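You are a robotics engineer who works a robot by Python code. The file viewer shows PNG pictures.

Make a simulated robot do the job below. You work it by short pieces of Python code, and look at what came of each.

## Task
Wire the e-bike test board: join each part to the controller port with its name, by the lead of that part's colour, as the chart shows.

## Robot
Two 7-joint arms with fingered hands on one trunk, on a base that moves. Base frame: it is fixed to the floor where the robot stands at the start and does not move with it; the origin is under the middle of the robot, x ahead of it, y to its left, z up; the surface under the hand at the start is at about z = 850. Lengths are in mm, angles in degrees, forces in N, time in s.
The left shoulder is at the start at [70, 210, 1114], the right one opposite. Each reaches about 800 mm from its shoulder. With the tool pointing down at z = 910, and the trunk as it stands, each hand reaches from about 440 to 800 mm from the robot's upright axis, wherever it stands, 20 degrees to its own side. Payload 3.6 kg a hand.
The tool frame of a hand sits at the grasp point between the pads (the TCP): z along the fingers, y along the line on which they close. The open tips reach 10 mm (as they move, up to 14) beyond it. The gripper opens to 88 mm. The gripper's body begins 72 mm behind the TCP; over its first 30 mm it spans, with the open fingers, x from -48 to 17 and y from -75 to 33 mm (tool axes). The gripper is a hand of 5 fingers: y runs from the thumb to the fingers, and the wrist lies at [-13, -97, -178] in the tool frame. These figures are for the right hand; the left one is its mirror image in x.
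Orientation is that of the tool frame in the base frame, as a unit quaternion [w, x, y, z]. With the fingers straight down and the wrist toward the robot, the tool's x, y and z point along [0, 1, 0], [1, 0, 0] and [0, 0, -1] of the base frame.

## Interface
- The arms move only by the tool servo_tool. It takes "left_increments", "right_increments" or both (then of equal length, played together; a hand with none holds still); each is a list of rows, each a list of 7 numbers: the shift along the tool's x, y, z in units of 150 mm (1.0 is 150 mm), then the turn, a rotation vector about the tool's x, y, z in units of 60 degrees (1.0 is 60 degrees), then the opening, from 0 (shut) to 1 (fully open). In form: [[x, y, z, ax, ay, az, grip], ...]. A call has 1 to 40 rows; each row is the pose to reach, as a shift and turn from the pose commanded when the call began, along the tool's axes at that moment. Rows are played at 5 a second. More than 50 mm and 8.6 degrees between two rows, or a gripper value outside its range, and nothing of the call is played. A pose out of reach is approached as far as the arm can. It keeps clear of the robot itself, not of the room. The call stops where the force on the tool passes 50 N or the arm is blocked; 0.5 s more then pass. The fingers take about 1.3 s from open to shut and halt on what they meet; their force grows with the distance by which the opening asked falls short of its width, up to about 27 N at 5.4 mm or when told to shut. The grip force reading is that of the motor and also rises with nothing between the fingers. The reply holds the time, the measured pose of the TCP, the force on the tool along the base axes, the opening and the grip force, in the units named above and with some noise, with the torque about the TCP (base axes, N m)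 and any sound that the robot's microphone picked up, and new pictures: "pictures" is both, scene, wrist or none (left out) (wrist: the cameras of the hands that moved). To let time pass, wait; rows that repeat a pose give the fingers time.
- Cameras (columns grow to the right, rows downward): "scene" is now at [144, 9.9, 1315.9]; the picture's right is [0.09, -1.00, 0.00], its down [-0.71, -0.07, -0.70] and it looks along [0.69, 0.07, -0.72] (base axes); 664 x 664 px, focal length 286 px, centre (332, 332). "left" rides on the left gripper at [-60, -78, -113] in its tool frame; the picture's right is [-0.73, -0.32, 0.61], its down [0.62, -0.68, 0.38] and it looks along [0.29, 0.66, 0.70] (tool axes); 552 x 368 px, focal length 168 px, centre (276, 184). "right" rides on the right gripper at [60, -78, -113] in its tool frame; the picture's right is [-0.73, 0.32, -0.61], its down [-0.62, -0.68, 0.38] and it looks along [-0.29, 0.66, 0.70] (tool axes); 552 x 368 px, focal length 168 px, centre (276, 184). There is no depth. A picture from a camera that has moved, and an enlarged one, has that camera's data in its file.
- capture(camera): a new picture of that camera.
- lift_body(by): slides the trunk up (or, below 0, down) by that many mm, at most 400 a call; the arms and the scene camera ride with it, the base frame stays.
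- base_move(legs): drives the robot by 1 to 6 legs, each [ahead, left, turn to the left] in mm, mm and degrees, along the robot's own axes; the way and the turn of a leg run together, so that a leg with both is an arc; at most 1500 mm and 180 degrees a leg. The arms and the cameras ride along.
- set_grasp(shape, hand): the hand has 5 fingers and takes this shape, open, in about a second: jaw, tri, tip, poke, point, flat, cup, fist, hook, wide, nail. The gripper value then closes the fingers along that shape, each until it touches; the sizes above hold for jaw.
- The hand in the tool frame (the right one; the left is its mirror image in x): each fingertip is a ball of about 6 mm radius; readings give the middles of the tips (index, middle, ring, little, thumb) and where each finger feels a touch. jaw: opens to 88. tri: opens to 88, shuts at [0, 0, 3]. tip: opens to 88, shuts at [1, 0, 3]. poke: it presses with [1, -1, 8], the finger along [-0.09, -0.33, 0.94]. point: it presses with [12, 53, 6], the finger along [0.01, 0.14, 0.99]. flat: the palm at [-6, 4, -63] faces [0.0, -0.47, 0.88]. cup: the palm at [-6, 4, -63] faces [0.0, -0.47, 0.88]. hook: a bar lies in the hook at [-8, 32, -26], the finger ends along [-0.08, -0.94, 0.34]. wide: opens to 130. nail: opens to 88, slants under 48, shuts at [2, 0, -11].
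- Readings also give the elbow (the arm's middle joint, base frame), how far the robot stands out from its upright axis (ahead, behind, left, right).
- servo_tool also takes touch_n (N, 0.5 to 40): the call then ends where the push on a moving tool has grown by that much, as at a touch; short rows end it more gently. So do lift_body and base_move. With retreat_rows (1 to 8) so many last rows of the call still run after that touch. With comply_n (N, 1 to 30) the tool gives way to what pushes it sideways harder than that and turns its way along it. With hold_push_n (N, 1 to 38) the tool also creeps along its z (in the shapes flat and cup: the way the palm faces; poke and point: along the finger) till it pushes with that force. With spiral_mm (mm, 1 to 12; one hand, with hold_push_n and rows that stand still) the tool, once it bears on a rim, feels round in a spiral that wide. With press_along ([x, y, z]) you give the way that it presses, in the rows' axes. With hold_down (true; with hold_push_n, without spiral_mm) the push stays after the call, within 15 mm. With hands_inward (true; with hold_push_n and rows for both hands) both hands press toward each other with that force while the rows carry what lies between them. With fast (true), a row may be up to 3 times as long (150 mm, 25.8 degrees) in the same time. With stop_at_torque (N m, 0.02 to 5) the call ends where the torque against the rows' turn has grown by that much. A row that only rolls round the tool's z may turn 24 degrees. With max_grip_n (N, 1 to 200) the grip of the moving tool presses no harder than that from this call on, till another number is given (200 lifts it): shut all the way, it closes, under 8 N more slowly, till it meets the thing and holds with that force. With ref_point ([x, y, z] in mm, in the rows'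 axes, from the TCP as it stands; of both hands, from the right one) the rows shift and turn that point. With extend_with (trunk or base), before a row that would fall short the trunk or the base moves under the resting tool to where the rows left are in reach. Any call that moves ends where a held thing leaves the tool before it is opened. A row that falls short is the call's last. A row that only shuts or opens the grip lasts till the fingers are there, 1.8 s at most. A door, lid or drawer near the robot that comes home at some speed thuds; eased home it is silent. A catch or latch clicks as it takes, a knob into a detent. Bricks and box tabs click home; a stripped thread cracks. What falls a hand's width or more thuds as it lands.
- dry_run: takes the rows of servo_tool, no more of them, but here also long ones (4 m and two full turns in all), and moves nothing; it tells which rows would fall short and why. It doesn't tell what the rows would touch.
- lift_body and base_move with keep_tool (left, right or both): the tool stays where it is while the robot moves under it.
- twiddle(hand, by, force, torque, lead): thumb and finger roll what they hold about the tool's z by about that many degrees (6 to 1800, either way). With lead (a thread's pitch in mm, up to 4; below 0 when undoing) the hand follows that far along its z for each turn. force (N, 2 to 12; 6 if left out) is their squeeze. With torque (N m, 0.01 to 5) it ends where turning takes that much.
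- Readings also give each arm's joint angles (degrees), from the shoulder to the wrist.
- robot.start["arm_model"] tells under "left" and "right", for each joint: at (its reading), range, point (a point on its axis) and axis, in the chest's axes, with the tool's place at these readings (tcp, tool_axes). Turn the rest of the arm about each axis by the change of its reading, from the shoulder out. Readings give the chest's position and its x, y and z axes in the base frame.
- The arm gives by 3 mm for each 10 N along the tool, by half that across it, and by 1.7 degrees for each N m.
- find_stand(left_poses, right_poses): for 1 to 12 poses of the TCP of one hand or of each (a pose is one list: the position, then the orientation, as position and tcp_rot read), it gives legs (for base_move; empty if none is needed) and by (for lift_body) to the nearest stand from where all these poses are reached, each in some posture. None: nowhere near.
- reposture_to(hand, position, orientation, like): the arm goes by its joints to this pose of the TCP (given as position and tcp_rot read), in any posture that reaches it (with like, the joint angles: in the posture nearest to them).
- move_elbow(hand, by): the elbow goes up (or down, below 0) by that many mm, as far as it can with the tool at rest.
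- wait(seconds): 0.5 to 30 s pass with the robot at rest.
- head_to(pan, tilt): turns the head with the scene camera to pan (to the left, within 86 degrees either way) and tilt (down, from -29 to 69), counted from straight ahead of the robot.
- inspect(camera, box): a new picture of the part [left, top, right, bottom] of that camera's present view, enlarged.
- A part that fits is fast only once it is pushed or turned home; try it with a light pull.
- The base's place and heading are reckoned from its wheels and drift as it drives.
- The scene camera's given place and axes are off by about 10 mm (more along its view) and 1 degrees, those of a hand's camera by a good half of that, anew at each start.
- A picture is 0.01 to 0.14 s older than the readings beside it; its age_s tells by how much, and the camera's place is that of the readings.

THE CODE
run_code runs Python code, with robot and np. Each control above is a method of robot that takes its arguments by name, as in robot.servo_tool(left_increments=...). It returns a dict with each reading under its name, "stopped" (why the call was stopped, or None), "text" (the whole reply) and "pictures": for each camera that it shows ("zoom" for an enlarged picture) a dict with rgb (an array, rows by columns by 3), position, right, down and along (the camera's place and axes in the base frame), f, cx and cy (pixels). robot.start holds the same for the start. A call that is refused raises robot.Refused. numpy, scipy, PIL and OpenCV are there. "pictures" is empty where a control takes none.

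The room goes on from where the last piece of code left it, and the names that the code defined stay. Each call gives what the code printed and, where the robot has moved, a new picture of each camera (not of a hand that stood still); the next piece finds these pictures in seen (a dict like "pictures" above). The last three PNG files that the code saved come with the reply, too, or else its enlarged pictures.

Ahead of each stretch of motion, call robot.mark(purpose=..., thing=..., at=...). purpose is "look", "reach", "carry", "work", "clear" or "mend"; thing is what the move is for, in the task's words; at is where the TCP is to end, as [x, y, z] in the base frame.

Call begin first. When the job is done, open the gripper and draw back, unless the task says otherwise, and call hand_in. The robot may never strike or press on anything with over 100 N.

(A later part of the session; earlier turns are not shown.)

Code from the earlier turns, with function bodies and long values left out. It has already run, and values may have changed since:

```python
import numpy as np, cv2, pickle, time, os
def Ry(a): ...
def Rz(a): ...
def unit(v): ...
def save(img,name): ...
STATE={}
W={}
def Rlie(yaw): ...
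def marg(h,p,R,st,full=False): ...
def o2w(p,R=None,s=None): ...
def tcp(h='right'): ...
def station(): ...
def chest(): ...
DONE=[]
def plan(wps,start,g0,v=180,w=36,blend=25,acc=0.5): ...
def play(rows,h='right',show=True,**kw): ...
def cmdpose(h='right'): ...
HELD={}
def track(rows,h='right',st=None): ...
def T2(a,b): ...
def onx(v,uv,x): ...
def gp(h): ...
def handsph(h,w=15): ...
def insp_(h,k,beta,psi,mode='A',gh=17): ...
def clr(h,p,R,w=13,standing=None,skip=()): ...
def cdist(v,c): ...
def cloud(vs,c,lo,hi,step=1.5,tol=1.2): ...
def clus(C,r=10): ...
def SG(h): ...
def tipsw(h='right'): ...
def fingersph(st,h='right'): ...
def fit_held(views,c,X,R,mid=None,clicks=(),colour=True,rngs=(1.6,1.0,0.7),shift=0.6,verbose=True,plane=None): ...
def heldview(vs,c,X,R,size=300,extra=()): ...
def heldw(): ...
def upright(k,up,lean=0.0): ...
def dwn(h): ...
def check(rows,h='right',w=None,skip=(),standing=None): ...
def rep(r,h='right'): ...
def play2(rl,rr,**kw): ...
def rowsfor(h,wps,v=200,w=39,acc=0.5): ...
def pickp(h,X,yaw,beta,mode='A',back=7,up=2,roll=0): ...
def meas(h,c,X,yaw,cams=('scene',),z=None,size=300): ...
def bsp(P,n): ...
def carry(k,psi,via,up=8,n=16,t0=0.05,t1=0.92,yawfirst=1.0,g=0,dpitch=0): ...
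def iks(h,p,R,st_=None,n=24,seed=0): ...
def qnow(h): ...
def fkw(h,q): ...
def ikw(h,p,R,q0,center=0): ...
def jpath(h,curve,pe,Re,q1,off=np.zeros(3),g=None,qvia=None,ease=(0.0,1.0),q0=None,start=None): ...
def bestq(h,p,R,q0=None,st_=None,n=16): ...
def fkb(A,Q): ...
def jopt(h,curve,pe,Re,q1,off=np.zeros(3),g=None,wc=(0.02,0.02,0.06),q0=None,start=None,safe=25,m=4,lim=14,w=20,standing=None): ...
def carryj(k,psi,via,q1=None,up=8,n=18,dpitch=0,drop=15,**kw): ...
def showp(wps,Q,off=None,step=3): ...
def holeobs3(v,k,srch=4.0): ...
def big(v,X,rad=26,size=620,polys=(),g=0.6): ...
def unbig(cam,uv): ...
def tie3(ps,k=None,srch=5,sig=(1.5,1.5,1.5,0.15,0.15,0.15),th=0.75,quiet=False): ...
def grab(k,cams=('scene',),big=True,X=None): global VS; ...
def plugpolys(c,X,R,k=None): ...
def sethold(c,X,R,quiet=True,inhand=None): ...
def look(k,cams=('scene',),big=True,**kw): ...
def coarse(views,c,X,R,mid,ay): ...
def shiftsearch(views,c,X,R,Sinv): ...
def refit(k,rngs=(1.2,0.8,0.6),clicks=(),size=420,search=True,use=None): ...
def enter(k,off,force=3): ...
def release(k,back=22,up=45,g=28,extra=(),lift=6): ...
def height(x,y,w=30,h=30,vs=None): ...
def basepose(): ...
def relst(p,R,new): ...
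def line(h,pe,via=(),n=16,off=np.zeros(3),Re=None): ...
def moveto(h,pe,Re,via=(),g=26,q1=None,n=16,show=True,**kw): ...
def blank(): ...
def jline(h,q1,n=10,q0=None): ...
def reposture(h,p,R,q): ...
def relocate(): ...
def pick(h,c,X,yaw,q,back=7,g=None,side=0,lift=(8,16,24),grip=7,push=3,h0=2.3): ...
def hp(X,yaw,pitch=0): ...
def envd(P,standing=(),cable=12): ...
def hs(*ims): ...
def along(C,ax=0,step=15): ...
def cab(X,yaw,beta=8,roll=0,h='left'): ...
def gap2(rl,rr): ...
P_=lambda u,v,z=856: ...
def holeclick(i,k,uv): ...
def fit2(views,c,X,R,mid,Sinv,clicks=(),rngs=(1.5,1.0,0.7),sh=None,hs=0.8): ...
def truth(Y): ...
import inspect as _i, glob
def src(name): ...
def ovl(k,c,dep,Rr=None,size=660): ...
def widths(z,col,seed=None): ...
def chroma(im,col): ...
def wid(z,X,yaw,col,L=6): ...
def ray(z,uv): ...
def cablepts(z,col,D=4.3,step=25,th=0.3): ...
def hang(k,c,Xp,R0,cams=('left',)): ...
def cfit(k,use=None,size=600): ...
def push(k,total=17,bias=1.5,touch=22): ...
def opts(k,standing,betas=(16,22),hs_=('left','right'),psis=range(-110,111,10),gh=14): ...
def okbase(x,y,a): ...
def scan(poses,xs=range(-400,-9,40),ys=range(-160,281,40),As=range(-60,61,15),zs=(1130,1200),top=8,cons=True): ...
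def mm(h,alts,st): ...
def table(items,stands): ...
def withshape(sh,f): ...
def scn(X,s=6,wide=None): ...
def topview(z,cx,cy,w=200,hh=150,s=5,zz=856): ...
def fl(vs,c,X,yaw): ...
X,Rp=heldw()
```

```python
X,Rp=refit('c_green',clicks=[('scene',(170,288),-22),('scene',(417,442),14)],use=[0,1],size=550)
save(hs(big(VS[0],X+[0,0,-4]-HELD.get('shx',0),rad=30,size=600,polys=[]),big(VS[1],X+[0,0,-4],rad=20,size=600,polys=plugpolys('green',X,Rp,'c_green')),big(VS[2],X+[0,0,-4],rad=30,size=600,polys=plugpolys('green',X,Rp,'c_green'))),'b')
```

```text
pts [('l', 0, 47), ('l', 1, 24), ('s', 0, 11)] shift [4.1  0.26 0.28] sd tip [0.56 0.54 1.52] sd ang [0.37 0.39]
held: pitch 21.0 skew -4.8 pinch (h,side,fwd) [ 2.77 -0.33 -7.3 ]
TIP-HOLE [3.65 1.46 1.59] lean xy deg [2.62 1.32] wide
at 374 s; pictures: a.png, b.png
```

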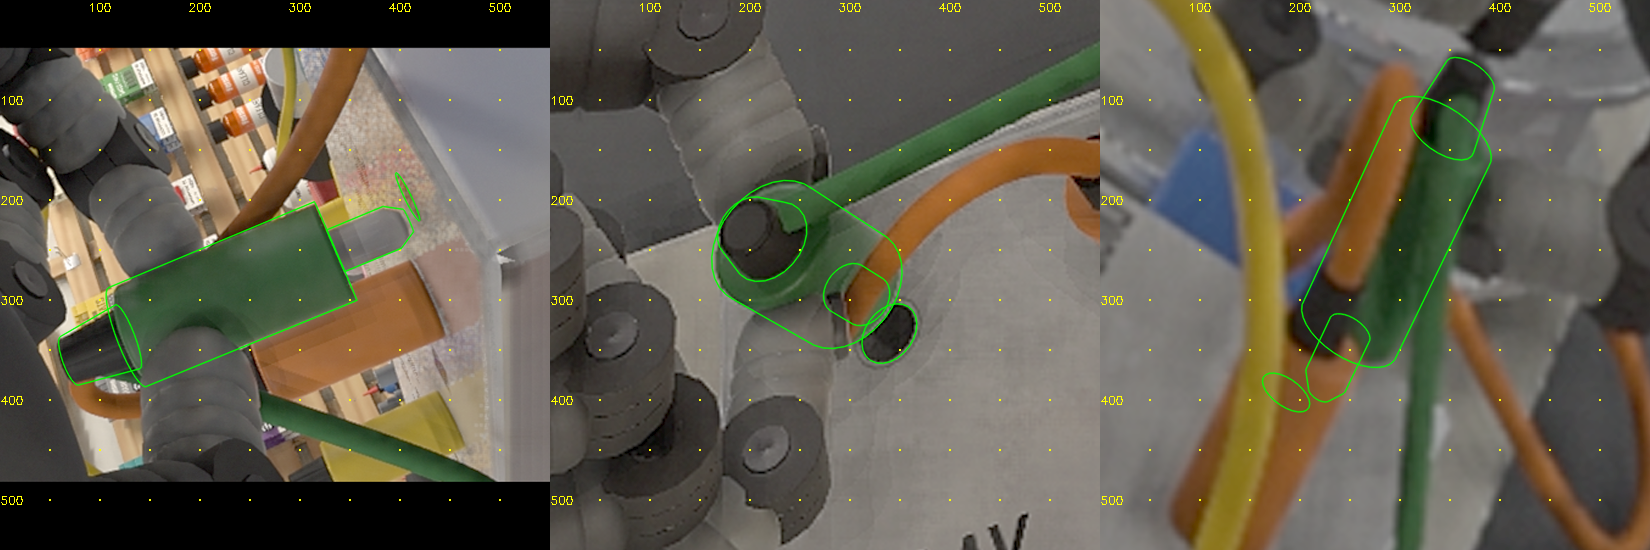

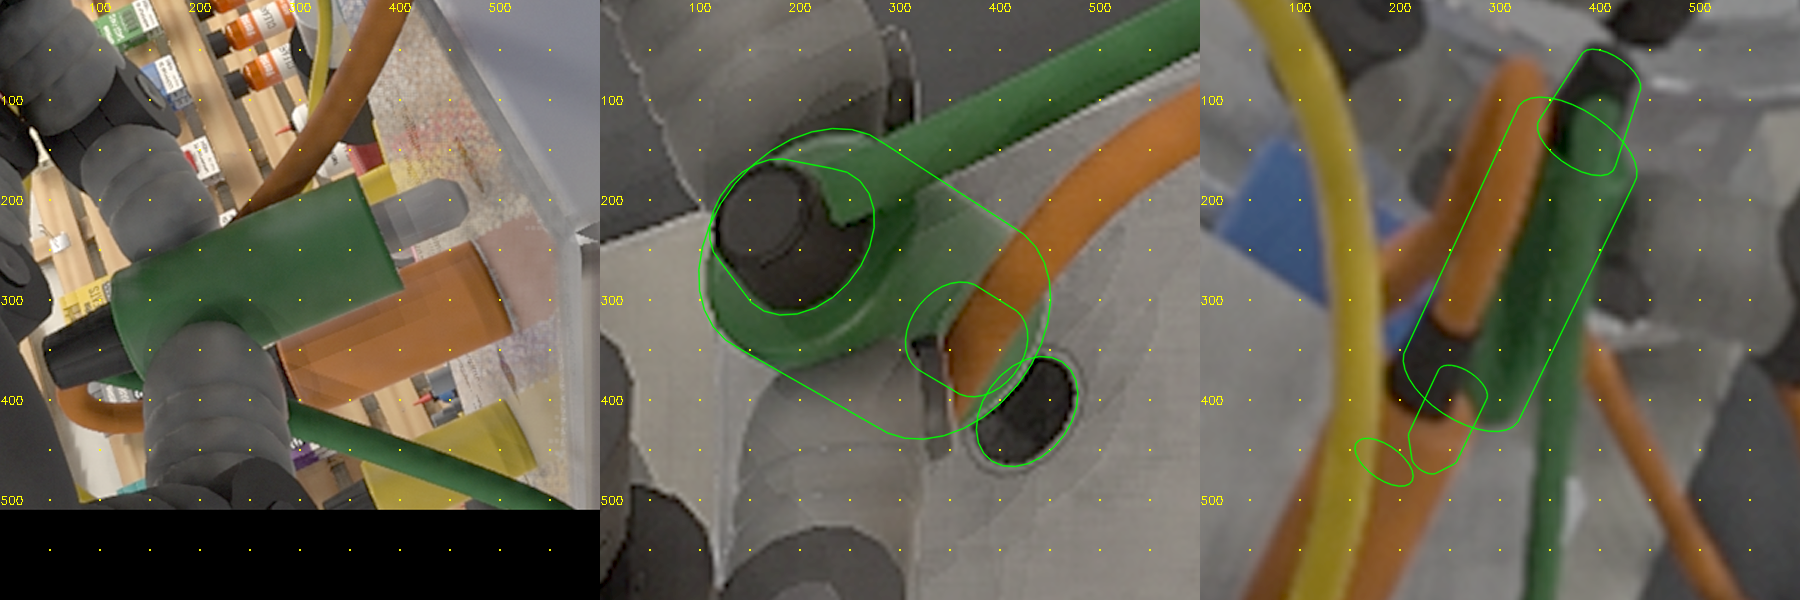

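```python
def enter2(k,extra=(0,0,0),force=3,up=1.8):
    h=HELD['h']; pu,Ru=upright(k,up); pu=pu+np.array(extra,float); p,R=tcp(h)
    robot.mark(purpose='work',thing='%s plug into its socket (%s)'%(HELD['c'],'controller' if k[0]=='c' else 'part'),at=[float(x) for x in pu-[0,0,12]])
    rows=[(pu,Ru,0)]*(2 if np.linalg.norm((pu-p)[:2])>2 else 1)+[(pu-[0,0,d],Ru,0) for d in (2,4,6,8,9.6)]
    r=play(rows,h,touch_n=force,max_grip_n=8); dep=pu[2]-tcp(h)[0][2]-up; print('depth by the arm %.1f'%dep); return dep
dep=enter2('c_green',(0,-0.3,0))
grab('c_green',('scene','right')); ovl('c_green','green',max(dep,0),size=550)
```

```text
t 376.0 stop stopped in row 7 (left hand): the force on the tool changed by as much as w | p [313.8 214.1 923.5] F [-0.6, 0.4, -1.0] w 6.0 g 5.2 q [64, 70, -122, 93, -15, 70, -37]
   > left_touch: [[-1.6, 3.9, -9.0], -, -, -, [-1.3, -7.8, -10.0]]
depth by the arm 3.1
left no features
scene tie [ 0.09  0.06 -0.16  0.02 -0.02 -0.  ] n 9  bad {}
right tie [ 0.78 -0.71  0.26 -0.03 -0.1   0.  ] n 15  bad {}
at 376 s; pictures: scene, left, a.png
```

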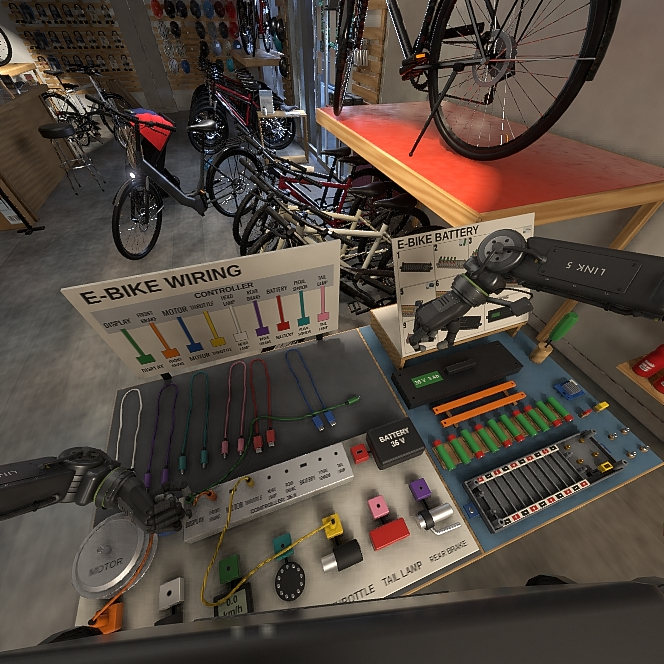

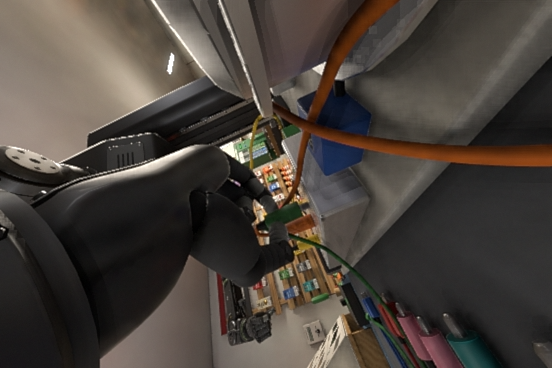

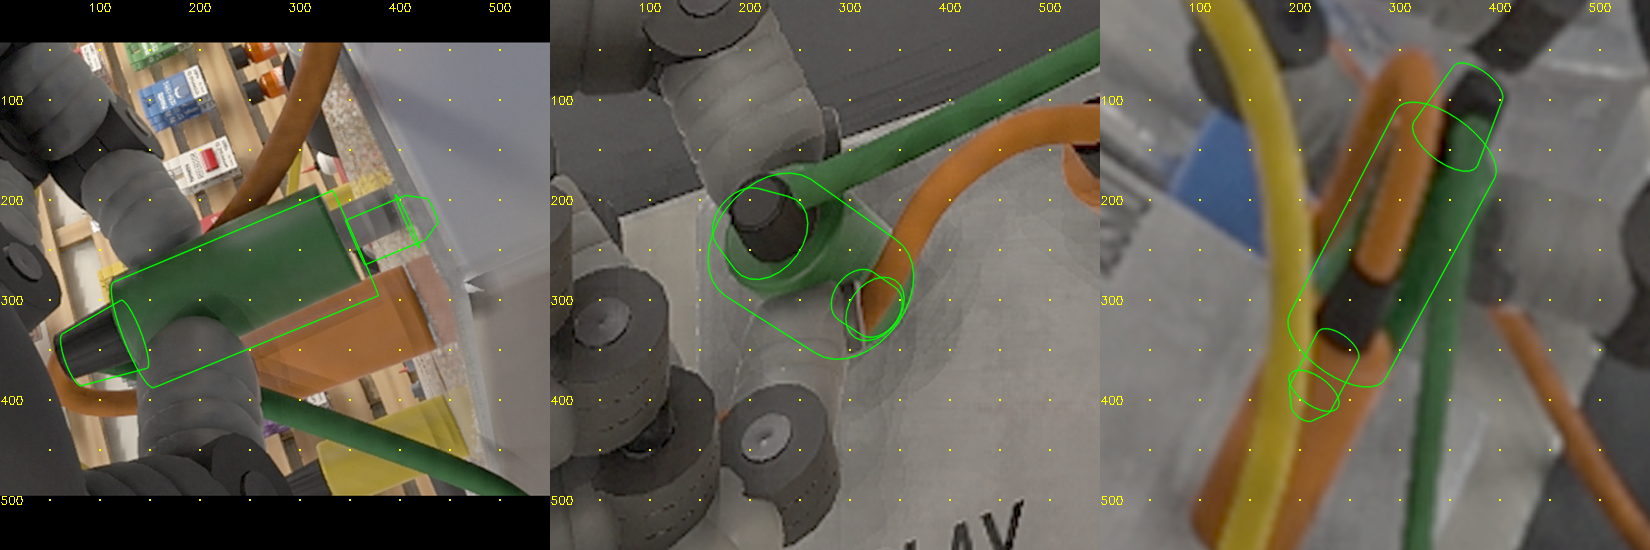

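```python
print(push('c_green',bias=1.0))
grab('c_green',('scene','right')); ovl('c_green','green',9.4,size=550)
a=scn([440,-40,860],3.5); save(topview(a,440,-20,400,200,3.5),'b')
```

```text
t 377.8 stop  | p [313.5 213.7 912.1] F [-1.5, 2.0, 21.4] w 4.8 g 25.8 q [62, 68, -122, 90, -13, 70, -38]
   > left_touch: [[-2.9, 4.9, -9.0], -, -, -, [0.0, -6.9, -9.9]]
   > heard: snap
went 11.4 [-3.4, 7.9, -9.9] [2.4, -9.6, -11.5]
True
left no features
scene tie [ 0.11  0.08 -0.22  0.02 -0.01  0.01] n 9  bad {}
right tie [ 1.26 -0.27  0.03  0.01 -0.04 -0.01] n 14  bad {}
scene tie [ 1.53 -0.1  -0.15  0.02  0.11  0.03] n 23  bad {}
at 378 s; pictures: scene, left, a.png, b.png
```

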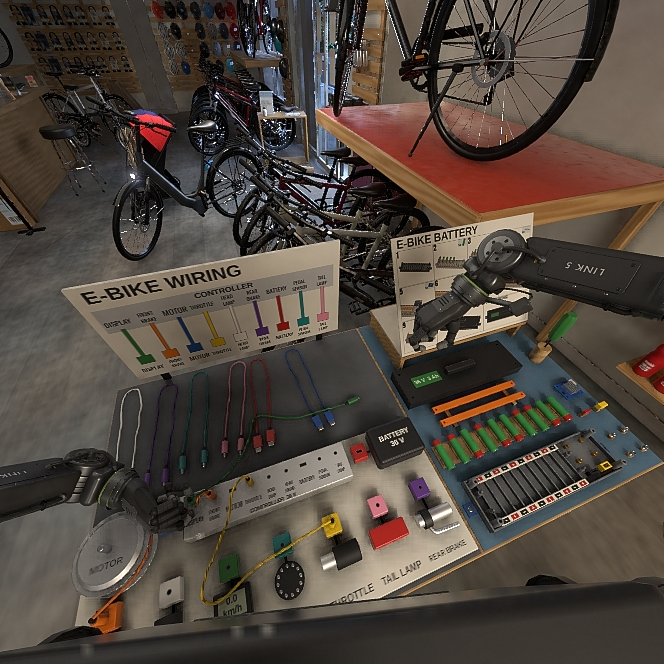

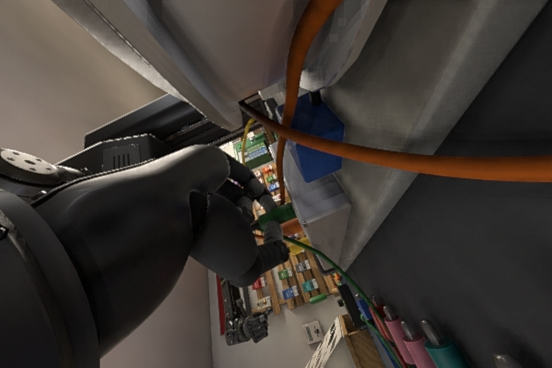

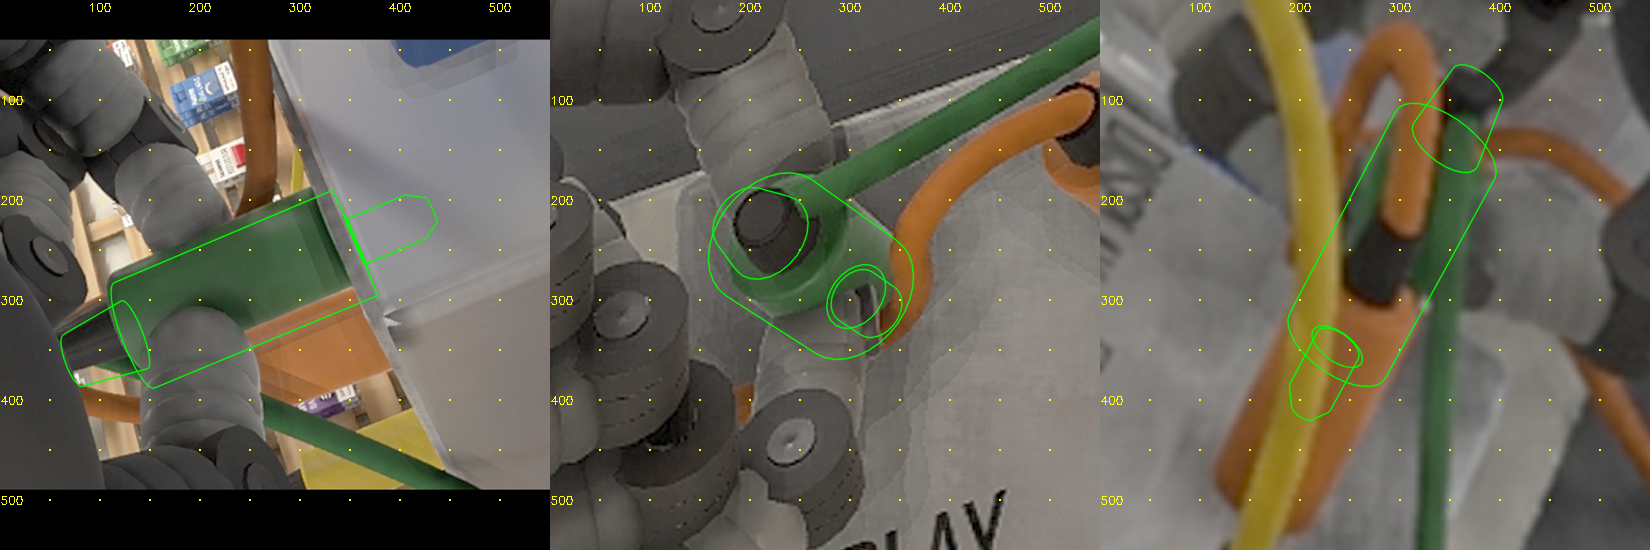

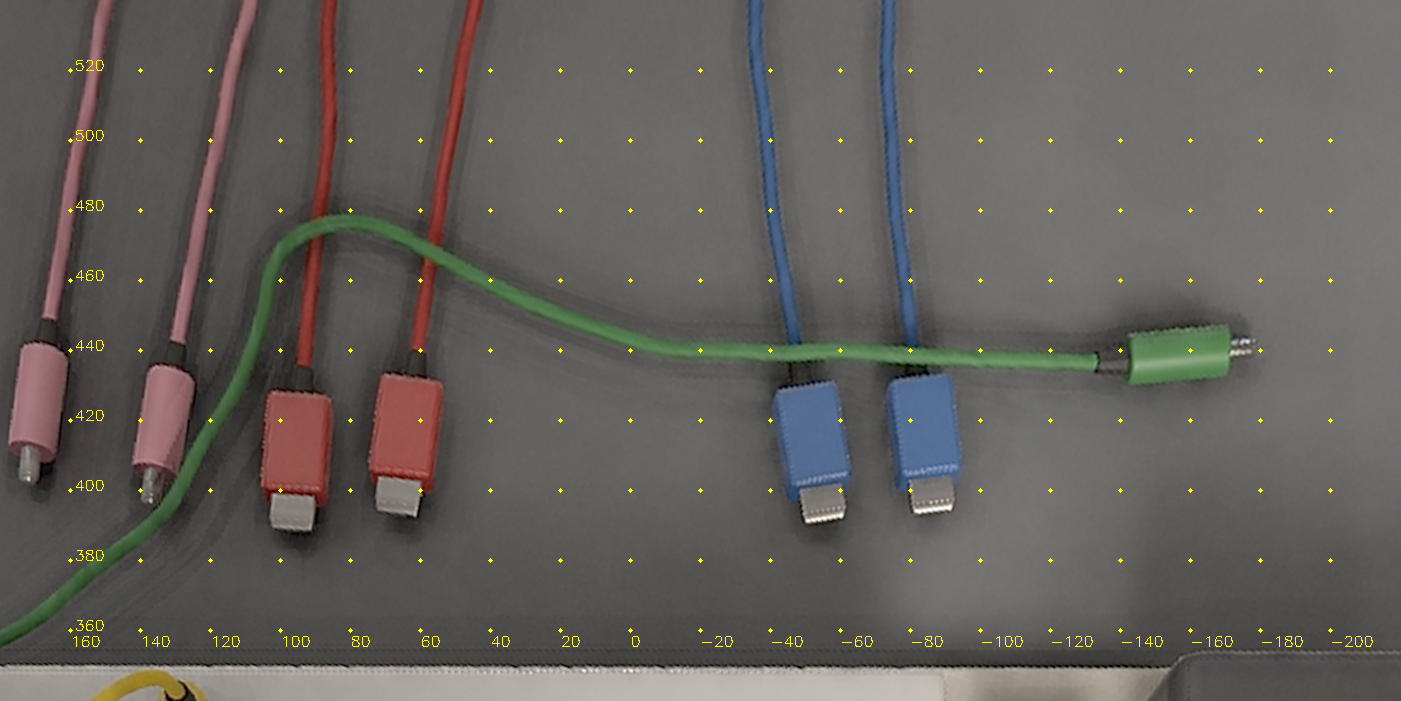

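```python
if 'c_green' not in DONE: DONE.append('c_green')
HELD['h']='left'; a=scn([438,-150,856]); G0=fl([a],'green',[438,-157,856],95); print(G0); st=station()
print([(be,marg('left',*pickp('left',*G0,be),st),clr('left',*pickp('left',*G0,be,up=10),22)[:2]) for be in (21,25)])
def opts2(k,h,standing,st,betas=(12,17,23),psis=range(-90,91,10),gh=20):
    for be in betas:
        o=[]
        for psi in psis:
            p,R=insp_(h,k,be,psi,gh=gh); c=clr(h,p,R,20,standing=standing,skip=(k,))[0]
            if c[0]>-3: o.append('%d:%d/m%d'%(psi,c[0],marg(h,p,R,st)))
        print(k,h,be,' '.join(o))
opts2('p_green','left',DONE,st); opts2('p_green','right',DONE,st)
blank()
```

```text
scene tie [ 1.41  0.05 -0.22  0.01  0.1   0.03] n 12  bad {}
(array([ 438.68, -155.76,  855.97]), np.float64(95.25555971491583))
[(21, 20, [(10.0, 'table', 0), (45.0, 'ctrl', 67)]), (25, 22, [(10.1, 'table', 0), (40.0, 'ctrl', 67)])]
p_green left 12 20:-2/m18 30:1/m17 40:0/m15 50:-2/m12
p_green left 17 -30:-2/m24 -20:-1/m23 -10:4/m22 0:4/m22 10:4/m20 20:7/m17 30:9/m15 40:9/m15 50:6/m14 60:4/m12 70:4/m9 80:4/m7 90:2/m-1
p_green left 23 -60:5/m25 -50:-2/m23 -30:0/m20 -20:0/m19 -10:14/m18 0:14/m18 10:14/m18 20:14/m19 30:14/m15 40:14/m14 50:14/m13 60:14/m13 70:14/m12 80:14/m8 90:11/m0
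p_green right 12 -50:-2/m4 -40:0/m12 -30:1/m18 -20:-2/m24
p_green right 17 -80:4/m-1 -70:4/m-1 -60:4/m-1 -50:6/m5 -40:9/m13 -30:9/m19 -20:7/m25 -10:4/m29 0:4/m33 10:4/m33 20:3/m37 30:0/m36 40:-2/m38 70:1/m39
p_green right 23 -80:13/m-1 -70:14/m-1 -60:14/m1 -50:14/m7 -40:14/m15 -30:14/m20 -20:14/m25 -10:14/m27 0:14/m30 10:14/m35 20:13/m34 30:6/m34 50:1/m38 60:5/m41 70:12/m38
at 378 s; pictures: a.png
```

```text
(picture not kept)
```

```python
def leave(h,pe,Re,via,g1=22,g0=28,lift=None,back=22,up=45,q1=None,n=18,side=(0,0,0),**kw):
    p,R=tcp(h); f=unit(R[:,2]*[1,1,0]); F=STATE[h+'_force'][2]; lift=np.clip(F*0.3,2,7) if lift is None else lift
    p0=p+[0,0,lift]; p1=p+[0,0,10]-f*back*0.8+np.array(side)*0.3; p2=p-f*(back+12)+[0,0,up]+side
    q1=bestq(h,pe,Re) if q1 is None else q1
    wps,Q=jopt(h,bsp([p2]+[np.array(v,float) for v in via]+[pe],n),pe,Re,q1,g=list(np.linspace(g0,g1,n)),start=(p2,R),**kw); showp(wps,Q,np.zeros(3),3)
    WP=[(p1,R,g0,90),(p2,R,g0,140)]+wps; rows=plan(WP,(p,R),g0/88,220,39,acc=0.4); check(rows,h); t_=track(rows,h); print([round(x[2]) for x in t_])
    return dict(h=h,p0=p0,R=R,g0=g0,WP=WP,p2=p2,pe=pe,rows=rows)
def doleave(L,thing,nxt,other=None):
    h=L['h']; robot.mark(purpose='clear',thing=thing,at=[float(x) for x in L['p2']])
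    play([(L['p0'],L['R'],0.04),(L['p0'],L['R'],L['g0']/88)],h,max_grip_n=200)
    rows=rowsfor(h,L['WP'],v=220,acc=0.4); robot.mark(purpose=nxt[0],thing=nxt[1],at=[float(x) for x in L['pe']])
    if other is None: return play(rows,h)
    return play2(*((rows,other) if h=='left' else (other,rows)))
h='left'; pe,Re=pickp(h,*G0,25,up=16)
L=leave(h,pe,Re,[[350,230,1030],[420,50,1030],pe+[0,30,90]]); gap2(L['rows'],[(*cmdpose('right'),0.2)])
blank()
```

```text
goal q [(8, [75, 0, -129, 81, -156, 58, -27]), (9, [10, -11, -34, 81, 155, 57, -111])]
   [297. 236. 895.] z [-0.3 -0.8 -0.5] [70, 65, -123, 93, -41, 73, -33]
   [318. 225. 841.] z [-0.4 -0.6 -0.7] [71, 52, -124, 90, -64, 70, -31]
   [367. 189. 805.] z [-0.4 -0.4 -0.8] [72, 39, -125, 88, -87, 67, -30]
   [423. 109. 794.] z [-0.3 -0.3 -0.9] [72, 25, -127, 86, -110, 64, -29]
   [458. -12. 815.] z [-0.1 -0.3 -1. ] [74, 12, -128, 83, -133, 61, -28]
   [ 440. -152.  861.] z [ 0.  -0.4 -0.9] [75, -1, -129, 81, -156, 58, -27]
rows 29 clear [(-32.5, 'table', 9, 20), (-31.9, 'board', 4, 11), (-18.3, 'ctrl', 13, 8)] | dry: left hand would fall short: row 28 (row 28: joint 6 at its end (1 is at the shoulder); short by 19.0 mm and 252.0 degrees; another posture of the arm reaches the last pose; with extend_with the robot looks for a place from which the rows are in reach) 
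track: max err 0.0 min margin 6 end q [  75.   -1. -130.   81. -156.   58.  -26.] max step 6.0
[10, 8, 7, 6, 6, 7, 8, 9, 10, 11, 12, 13, 14, 15, 16, 17, 17, 17, 17, 16, 17, 17, 17, 17, 17, 17, 13, 9, 8]
hands gap 117
at 378 s; pictures: scene, a.png
```

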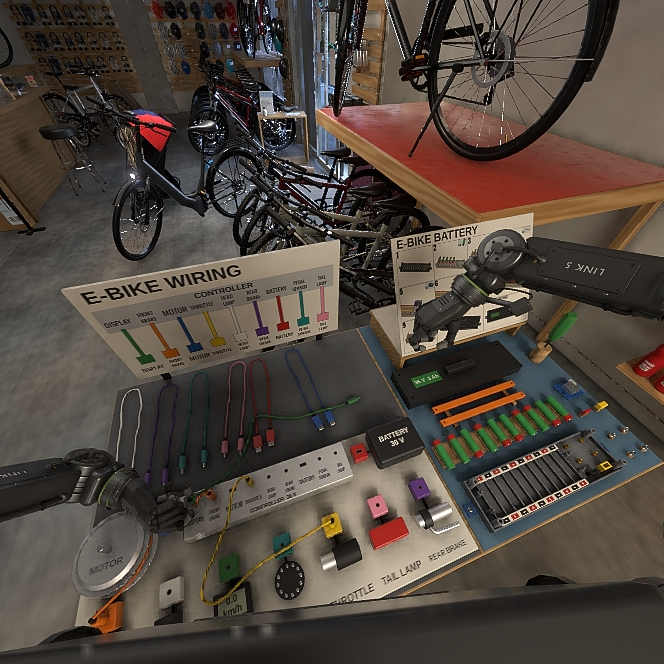

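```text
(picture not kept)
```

```python
def goodq(h,p,R):
    o=marg(h,p,R,station(),full=True); q=ikw(h,p,R,o[1],center=8)[0]; print('goal q',round(o[0]),o[1].round(0).astype(int).tolist(),q.round(0).astype(int).tolist()); return q
q1=goodq(h,pe,Re)
L=leave(h,pe,Re,[[350,230,1030],[420,50,1030],pe+[0,30,90]],q1=q1); gap2(L['rows'],[(*cmdpose('right'),0.2)])
blank()
```

```text
goal q 21 [70, 3, -122, 81, 20, -60, 147] [60, 7, -107, 81, 13, -64, 134]
   [ 353.  193. 1010.] z [ 0.2 -0.8 -0.5] [65, 82, -109, 107, -9, 61, -2]
   [ 389.  123. 1022.] z [ 0.3 -0.7 -0.7] [60, 78, -98, 115, -4, 35, 27]
   [ 413.   41. 1008.] z [ 0.2 -0.5 -0.8] [58, 65, -93, 119, -3, 3, 54]
   [431. -39. 981.] z [ 0.1 -0.5 -0.9] [58, 47, -94, 116, -3, -28, 80]
   [ 445. -108.  932.] z [ 0.  -0.4 -0.9] [59, 27, -99, 102, 1, -50, 107]
   [ 440. -152.  861.] z [ 0.  -0.4 -0.9] [60, 7, -107, 81, 13, -64, 134]
rows 28 clear [(4.7, 'c_green', 30, 0), (16.1, 'table', 0, 27), (46.9, 'motor', 69, 4)] | dry: every row is in reach 
track: max err 0.0 min margin 7 end q [ 18.  -2. -49.  81. -17. -62.  83.] max step 13.0
[10, 8, 7, 7, 9, 13, 18, 24, 30, 31, 29, 27, 26, 25, 25, 25, 25, 26, 28, 31, 34, 33, 29, 26, 23, 21, 20, 19]
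hands gap 117
at 378 s; pictures: scene, a.png
```

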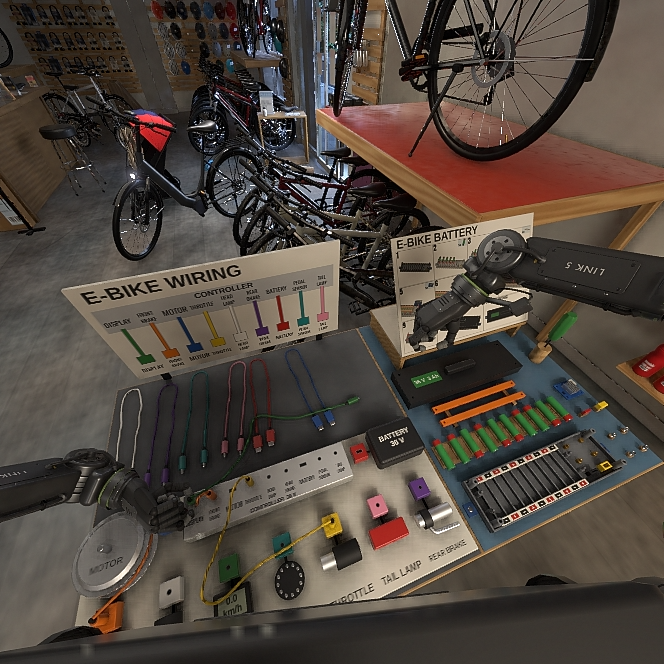

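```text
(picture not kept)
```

```python
def elbows(h,t_):
    A=ARM[h]; pc,Rc=chest(); Q=np.array([x[0] for x in t_]); p,R,P=fkb(A,Q); return P,(np.array(P)[:, :]@Rc.T+pc)
t_=track(L['rows'],h); P,E=elbows(h,t_); print(np.array(P).shape); 
E=np.array(E); print((E[:,3] if E.shape[0]==len(t_) else E[3])[::3].round(0).tolist()); print([x[0].round(0).astype(int).tolist() for x in t_[::3]]); print(o2w(np.array(STATE['left_elbow'])))
blank()
```

```text
track: max err 0.0 min margin 7 end q [ 18.  -2. -49.  81. -17. -62.  83.] max step 13.0
(28, 7, 3)
[[274.0, 483.0, 1229.0], [242.0, 511.0, 1259.0], [231.0, 519.0, 1271.0], [243.0, 512.0, 1270.0], [276.0, 489.0, 1258.0], [292.0, 456.0, 1197.0], [278.0, 395.0, 1107.0], [254.0, 312.0, 1050.0], [218.0, 229.0, 1023.0], [198.0, 184.0, 1020.0]]
[[62, 69, -121, 89, -14, 71, -38], [67, 78, -119, 96, -16, 74, -29], [71, 82, -116, 106, -8, 63, -6], [73, 79, -114, 113, -1, 44, 15], [72, 72, -111, 118, 11, 21, 27], [51, 61, -85, 119, 29, -6, 27], [32, 43, -63, 116, 20, -31, 41], [25, 25, -55, 106, 8, -48, 56], [20, 7, -51, 92, -8, -58, 71], [18, -2, -49, 81, -17, -62, 83]]
[ 279.19  480.26 1225.1 ]
at 378 s; pictures: a.png
```

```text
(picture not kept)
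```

```python
import dis
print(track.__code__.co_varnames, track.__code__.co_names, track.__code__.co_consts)
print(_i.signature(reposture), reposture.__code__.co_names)
for psi in (0,30):
    p_,R_=insp_('left','p_green',17,psi,gh=30); o=marg('left',p_,R_,station(),full=True); print(psi,o)
blank()
```

```text
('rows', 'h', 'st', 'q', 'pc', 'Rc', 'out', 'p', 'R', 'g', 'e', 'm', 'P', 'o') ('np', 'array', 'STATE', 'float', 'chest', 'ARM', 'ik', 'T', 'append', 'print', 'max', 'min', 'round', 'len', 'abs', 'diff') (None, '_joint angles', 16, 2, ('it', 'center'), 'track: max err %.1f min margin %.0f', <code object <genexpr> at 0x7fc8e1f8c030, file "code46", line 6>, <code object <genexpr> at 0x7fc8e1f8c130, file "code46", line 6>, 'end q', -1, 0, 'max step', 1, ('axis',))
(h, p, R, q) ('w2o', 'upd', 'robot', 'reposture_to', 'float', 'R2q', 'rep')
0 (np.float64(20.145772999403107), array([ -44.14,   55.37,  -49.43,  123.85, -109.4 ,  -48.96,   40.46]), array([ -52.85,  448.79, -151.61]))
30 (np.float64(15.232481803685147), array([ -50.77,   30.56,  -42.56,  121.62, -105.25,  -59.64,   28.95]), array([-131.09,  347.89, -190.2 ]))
at 378 s; pictures: a.png
```

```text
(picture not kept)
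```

```python
doleave(L,'green plug in the controller',('reach','green plug (free end)'))
print(o2w(np.array(STATE['left_elbow'])))
X,yw,q=meas(h,'green',*G0,('scene','right'),size=450)
```

```text
t 379.4 stop  | p [314.8 215.2 912. ] F [0.2, -0.7, 1.6] w 31.7 g 0.1 q [62, 69, -121, 90, -14, 70, -38]
t 385.6 stop  | p [ 439.3 -153.1  860.7] F [0.3, 0.5, -0.4] w 23.0 g 0.1 q [18, -2, -50, 82, -18, -63, 84]
[ 197.99  185.79 1021.5 ]
left tie [ 2.35  0.57  0.27  0.   -0.01  0.06] n 12  bad {}
scene tie [ 1.11  0.05 -0.46  0.    0.07  0.03] n 8  bad {}
right tie [ 0.46  1.73  0.48  0.08 -0.1   0.07] n 9  bad {}
plug [ 438.38 -155.76  855.97] yaw 95.2 shift [0.29 0.11 0.14] tips(up,side,fwd) [[16.2, -19.7, -4.4], [17.2, 15.6, -6.1]]
at 386 s; pictures: scene, left, a.png
```

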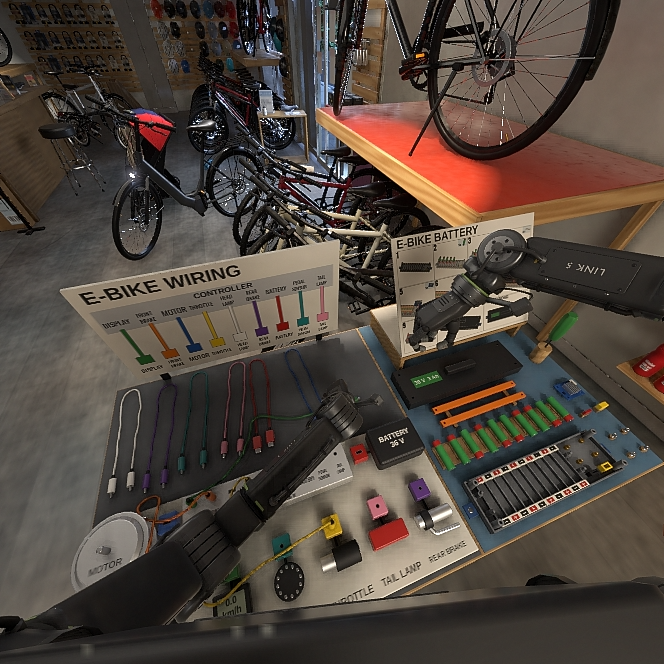

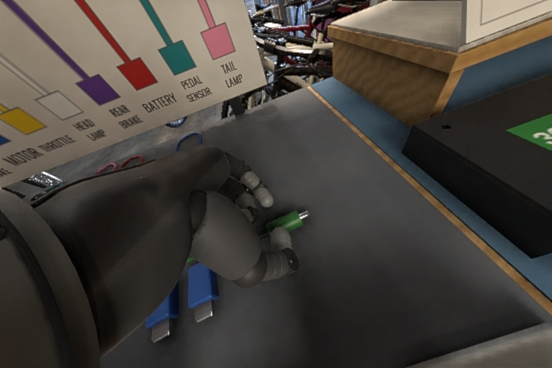

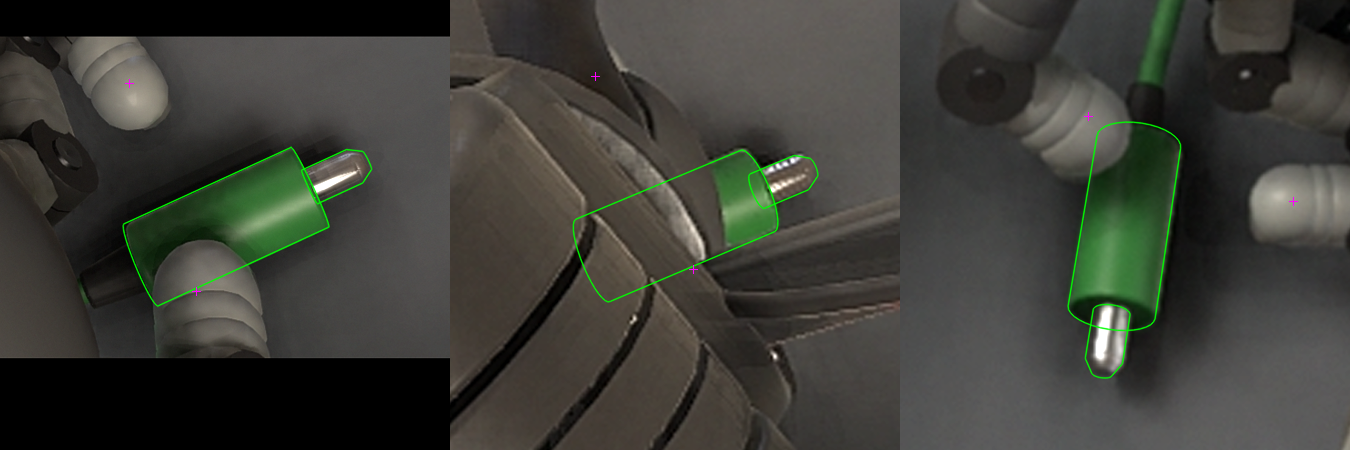

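```python
r=pick(h,'green',X,yw,q,back=7,grip=10)
X,Rp=look(None,('right',),size=450)
```

```text
t 387.6 stop stopped in row 5 (left hand): the force on the tool changed by as much as w | p [ 437.4 -152.3  845.7] F [-0.1, 0.2, -0.1] w 23.0 g 0.1 q [20, 0, -53, 80, -17, -61, 88]
   went down 15.0 of 13.9
t 389.1 stop  | p [ 437.1 -152.5  847.1] F [0.5, -1.0, 0.9] w 8.9 g 2.8 q [20, 0, -53, 80, -17, -61, 88]
   > left_touch: [[-1.1, 5.8, -8.4], -, -, -, [-2.0, -8.6, -12.6]]
   [-1.9, 7.5, -11.7] [-2.2, -12.4, -12.3]
t 390.2 stop  | p [ 438.  -152.6  869.6] F [0.0, -0.1, -0.6] w 7.3 g 3.9 q [20, 0, -52, 84, -16, -65, 86]
   > left_touch: [[-2.7, 4.5, -10.6], -, -, -, [-2.0, -7.5, -12.3]]
   [-2.9, 8.4, -9.7] [-2.2, -12.4, -12.3]
left tie [ 1.6   0.17  0.81 -0.02 -0.03  0.08] n 12  bad {}
right tie [ 0.25  1.62  0.47  0.09 -0.11  0.07] n 10  bad {}
pts [('l', 0, 41), ('l', 1, 24)] shift [ 0. -0. -0.] sd tip [1.1  0.47 1.76] sd ang [1.41 2.39]
held: pitch 27.7 skew -2.9 pinch (h,side,fwd) [ 2.61 -0.26 -6.04]
at 390 s; pictures: scene, left, a.png
```

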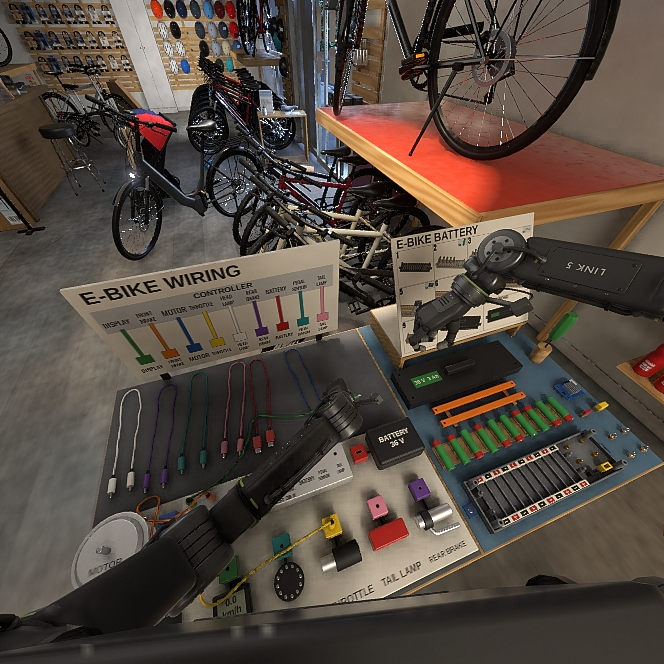

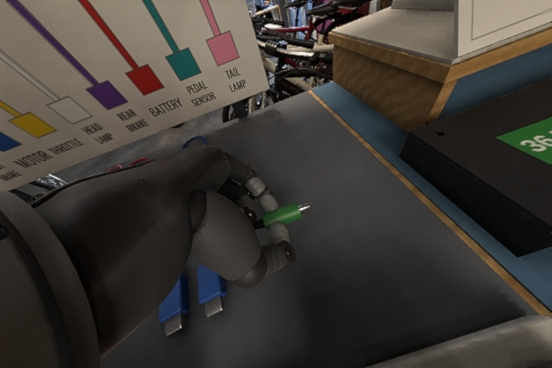

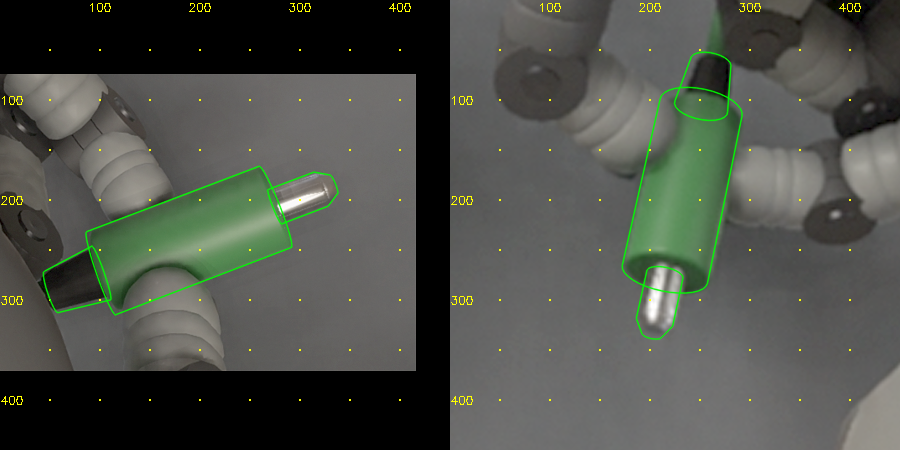

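```python
def endpose(k,psi,up=8,drop=15,dpitch=0):
    X,R=heldw(); Rend=Rz(psi)@Ry(-90+dpitch)@Rlie(0); Re=Rend@HELD['R'].T; return W[k]+[0,0,23.6+up+drop]-Re@HELD['X'],Re
for psi in (0,20):
    pe,Re=endpose('p_green',psi,10,40); q1=goodq(h,pe,Re)
    wps,Q=carryj('p_green',psi,[[435,-130,960],[350,20,1040],[215,150,1030]],q1=q1,up=10,drop=40,wc=(0.04,0.04,0.08)); showp(wps,Q)
    rows=rowsfor(h,wps,v=170); check(rows,h); t_=track(rows,h); print([round(x[2]) for x in t_]); print(elbows(h,t_)[1][::3,3].round(0).tolist())
blank()
```

```text
goal q 4 [-60, 61, -35, 140, -97, -40, 36] [-37, 69, -61, 140, -92, -53, 34]
   [ 423. -114.  947.] z [ 0.4 -0.3 -0.9] [10, 3, -51, 103, -38, -67, 71]
   [386. -55. 991.] z [ 0.6 -0.1 -0.8] [0, 10, -54, 117, -60, -66, 60]
   [ 342.   11. 1017.] z [ 0.8  0.1 -0.5] [-9, 21, -59, 125, -84, -67, 57]
   [ 287.   69. 1024.] z [ 0.9  0.1 -0.3] [-19, 35, -63, 129, -105, -67, 55]
   [ 236.  124. 1005.] z [ 1.   0.1 -0.2] [-28, 51, -64, 132, -113, -65, 49]
   [198. 177. 958.] z [ 0.9 -0.  -0.5] [-37, 69, -61, 140, -92, -53, 34]
rows 24 clear [(29.9, 'table', 13, 0), (32.7, 'b_green', 13, 23), (44.7, 'lamp', 69, 21)] | dry: every row is in reach 
track: max err 0.0 min margin 5 end q [-28.  66. -69. 132. -93. -54.  39.] max step 8.0
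[15, 14, 11, 9, 7, 6, 5, 5, 6, 7, 8, 9, 9, 10, 11, 12, 10, 9, 7, 6, 7, 10, 12, 12]
[[209.0, 192.0, 1021.0], [204.0, 228.0, 1014.0], [176.0, 277.0, 1007.0], [128.0, 334.0, 1010.0], [90.0, 408.0, 1042.0], [82.0, 479.0, 1105.0], [102.0, 519.0, 1165.0], [108.0, 522.0, 1172.0]]
goal q 5 [-58, 45, -40, 139, -94, -51, 26] [-45, 52, -54, 139, -90, -62, 25]
   [ 423. -115.  947.] z [ 0.3 -0.2 -0.9] [6, -4, -44, 102, -40, -67, 63]
   [387. -56. 991.] z [ 0.5  0.  -0.8] [-8, -4, -46, 116, -62, -66, 47]
   [ 342.   12. 1017.] z [ 0.7  0.3 -0.7] [-19, 3, -50, 125, -84, -66, 39]
   [ 287.   67. 1025.] z [ 0.8  0.4 -0.4] [-30, 14, -54, 129, -103, -66, 37]
   [ 236.  120. 1006.] z [ 0.9  0.4 -0.3] [-39, 30, -55, 131, -110, -67, 34]
   [198. 177. 958.] z [ 0.8  0.3 -0.5] [-45, 52, -54, 139, -90, -62, 25]
rows 23 clear [(30.4, 'table', 13, 0), (32.7, 'b_green', 13, 22), (56.8, 'batt', 17, 2)] | dry: every row is in reach 
track: max err 0.0 min margin 2 end q [-43.  49. -53. 131. -91. -60.  31.] max step 9.0
[15, 13, 9, 5, 2, 2, 3, 3, 4, 5, 6, 8, 9, 10, 11, 11, 9, 7, 7, 8, 11, 13, 13]
[[209.0, 191.0, 1021.0], [204.0, 220.0, 1015.0], [131.0, 238.0, 997.0], [62.0, 276.0, 998.0], [6.0, 344.0, 1026.0], [-13.0, 432.0, 1085.0], [12.0, 490.0, 1139.0], [17.0, 488.0, 1133.0]]
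at 390 s; pictures: scene, a.png
```

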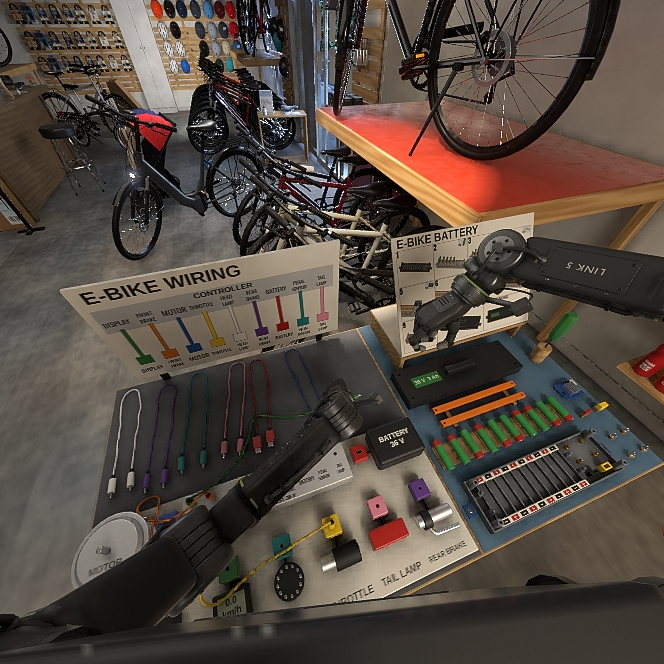

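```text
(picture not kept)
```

```python
psi=-5; pe,Re=endpose('p_green',psi,10,28); q1=goodq(h,pe,Re)
wps,Q=carryj('p_green',psi,[[445,-140,935],[370,-20,995],[215,80,985]],q1=q1,up=10,drop=28,wc=(0.04,0.04,0.08),lim=24); showp(wps,Q)
rows=rowsfor(h,wps,v=170); check(rows,h); t_=track(rows,h); print([round(x[2]) for x in t_]); print(elbows(h,t_)[1][::3,3].round(0).tolist()); print([x[0].round(0).astype(int).tolist() for x in t_[::3]])
blank()
```

```text
goal q 7 [-49, 67, -45, 137, -97, -43, 39] [-34, 71, -62, 137, -95, -49, 38]
   [ 425. -112.  937.] z [ 0.4 -0.4 -0.8] [6, 4, -48, 102, -41, -57, 73]
   [377. -56. 969.] z [ 0.6 -0.2 -0.7] [-7, 10, -50, 115, -66, -54, 68]
   [327.  -5. 981.] z [ 0.8 -0.  -0.5] [-17, 18, -54, 118, -94, -56, 68]
   [270.  41. 979.] z [ 0.9 -0.  -0.3] [-24, 30, -59, 120, -113, -57, 67]
   [224. 105. 966.] z [ 1.  -0.1 -0.3] [-30, 49, -61, 127, -113, -56, 56]
   [198. 177. 946.] z [ 0.9 -0.1 -0.5] [-34, 71, -62, 137, -95, -49, 38]
rows 23 clear [(23.0, 'p_yellow', 69, 10), (24.7, 'throttle', 69, 12), (28.8, 'table', 13, 0)] | dry: every row is in reach 
track: max err 0.0 min margin 8 end q [-22.  69. -74. 131. -95. -52.  41.] max step 8.0
[16, 17, 17, 17, 16, 14, 12, 11, 10, 10, 10, 11, 12, 13, 15, 17, 15, 12, 9, 8, 10, 12, 13]
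[[209.0, 192.0, 1021.0], [202.0, 238.0, 1013.0], [171.0, 293.0, 1008.0], [129.0, 338.0, 1011.0], [99.0, 394.0, 1034.0], [95.0, 468.0, 1092.0], [119.0, 519.0, 1167.0], [125.0, 523.0, 1176.0]]
[[20, 0, -52, 85, -17, -65, 86], [17, 8, -58, 98, -32, -64, 85], [9, 17, -64, 113, -55, -69, 78], [-1, 24, -69, 118, -80, -71, 70], [-9, 33, -73, 120, -101, -69, 63], [-18, 50, -74, 127, -107, -64, 54], [-23, 67, -74, 135, -98, -56, 42], [-22, 69, -74, 132, -95, -52, 41]]
at 390 s; pictures: scene, a.png
```

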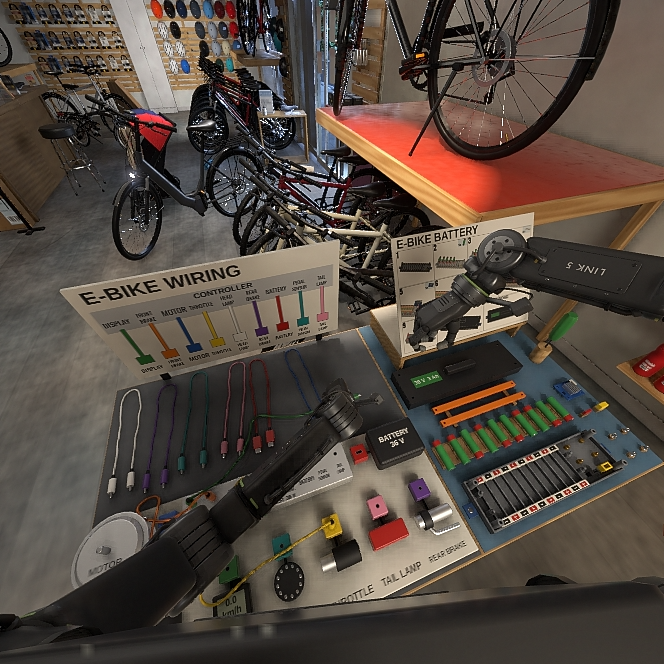

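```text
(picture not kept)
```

```python
robot.mark(purpose='carry',thing='green plug to the DISPLAY socket',at=[float(x) for x in rows[-1][0]])
r=play(rows,h,max_grip_n=11); print(r['left_fingertips'])
X,Rp=look('p_green',('scene','right'),size=550)
```

```text
t 395.3 stop  | p [208.7 174.2 918.3] F [0.5, -0.3, -0.2] w 6.3 g 5.1 q [-21, 69, -76, 131, -95, -52, 42]
   > left_touch: [[-2.8, 4.7, -10.3], -, -, -, [-2.8, -7.8, -10.2]]
[[-3.6, 7.6, -9.4], [6.7, -1.6, -47.6], [21.6, -3.8, -53.7], [30.5, -4.3, -58.2], [-2.2, -12.4, -12.3]]
left tie [ 0.7   1.35 -2.05 -0.07  0.07  0.02] n 7 hole bad {}
scene tie [ 0.11  0.07 -0.28  0.02 -0.01  0.  ] n 7  bad {}
right tie [ 1.13 -0.1  -0.14 -0.06 -0.07 -0.02] n 12 hole bad {}
pts [('l', 0, 46), ('l', 1, 27)] shift [-0.  0.  0.] sd tip [1.74 1.3  0.48] sd ang [1.46 2.43]
held: pitch 18.9 skew -3.4 pinch (h,side,fwd) [ 2.6  -0.19 -5.03]
TIP-HOLE [-4.05  3.63  7.45] lean xy deg [-8.86  1.24] wide
at 395 s; pictures: scene, left, a.png
```

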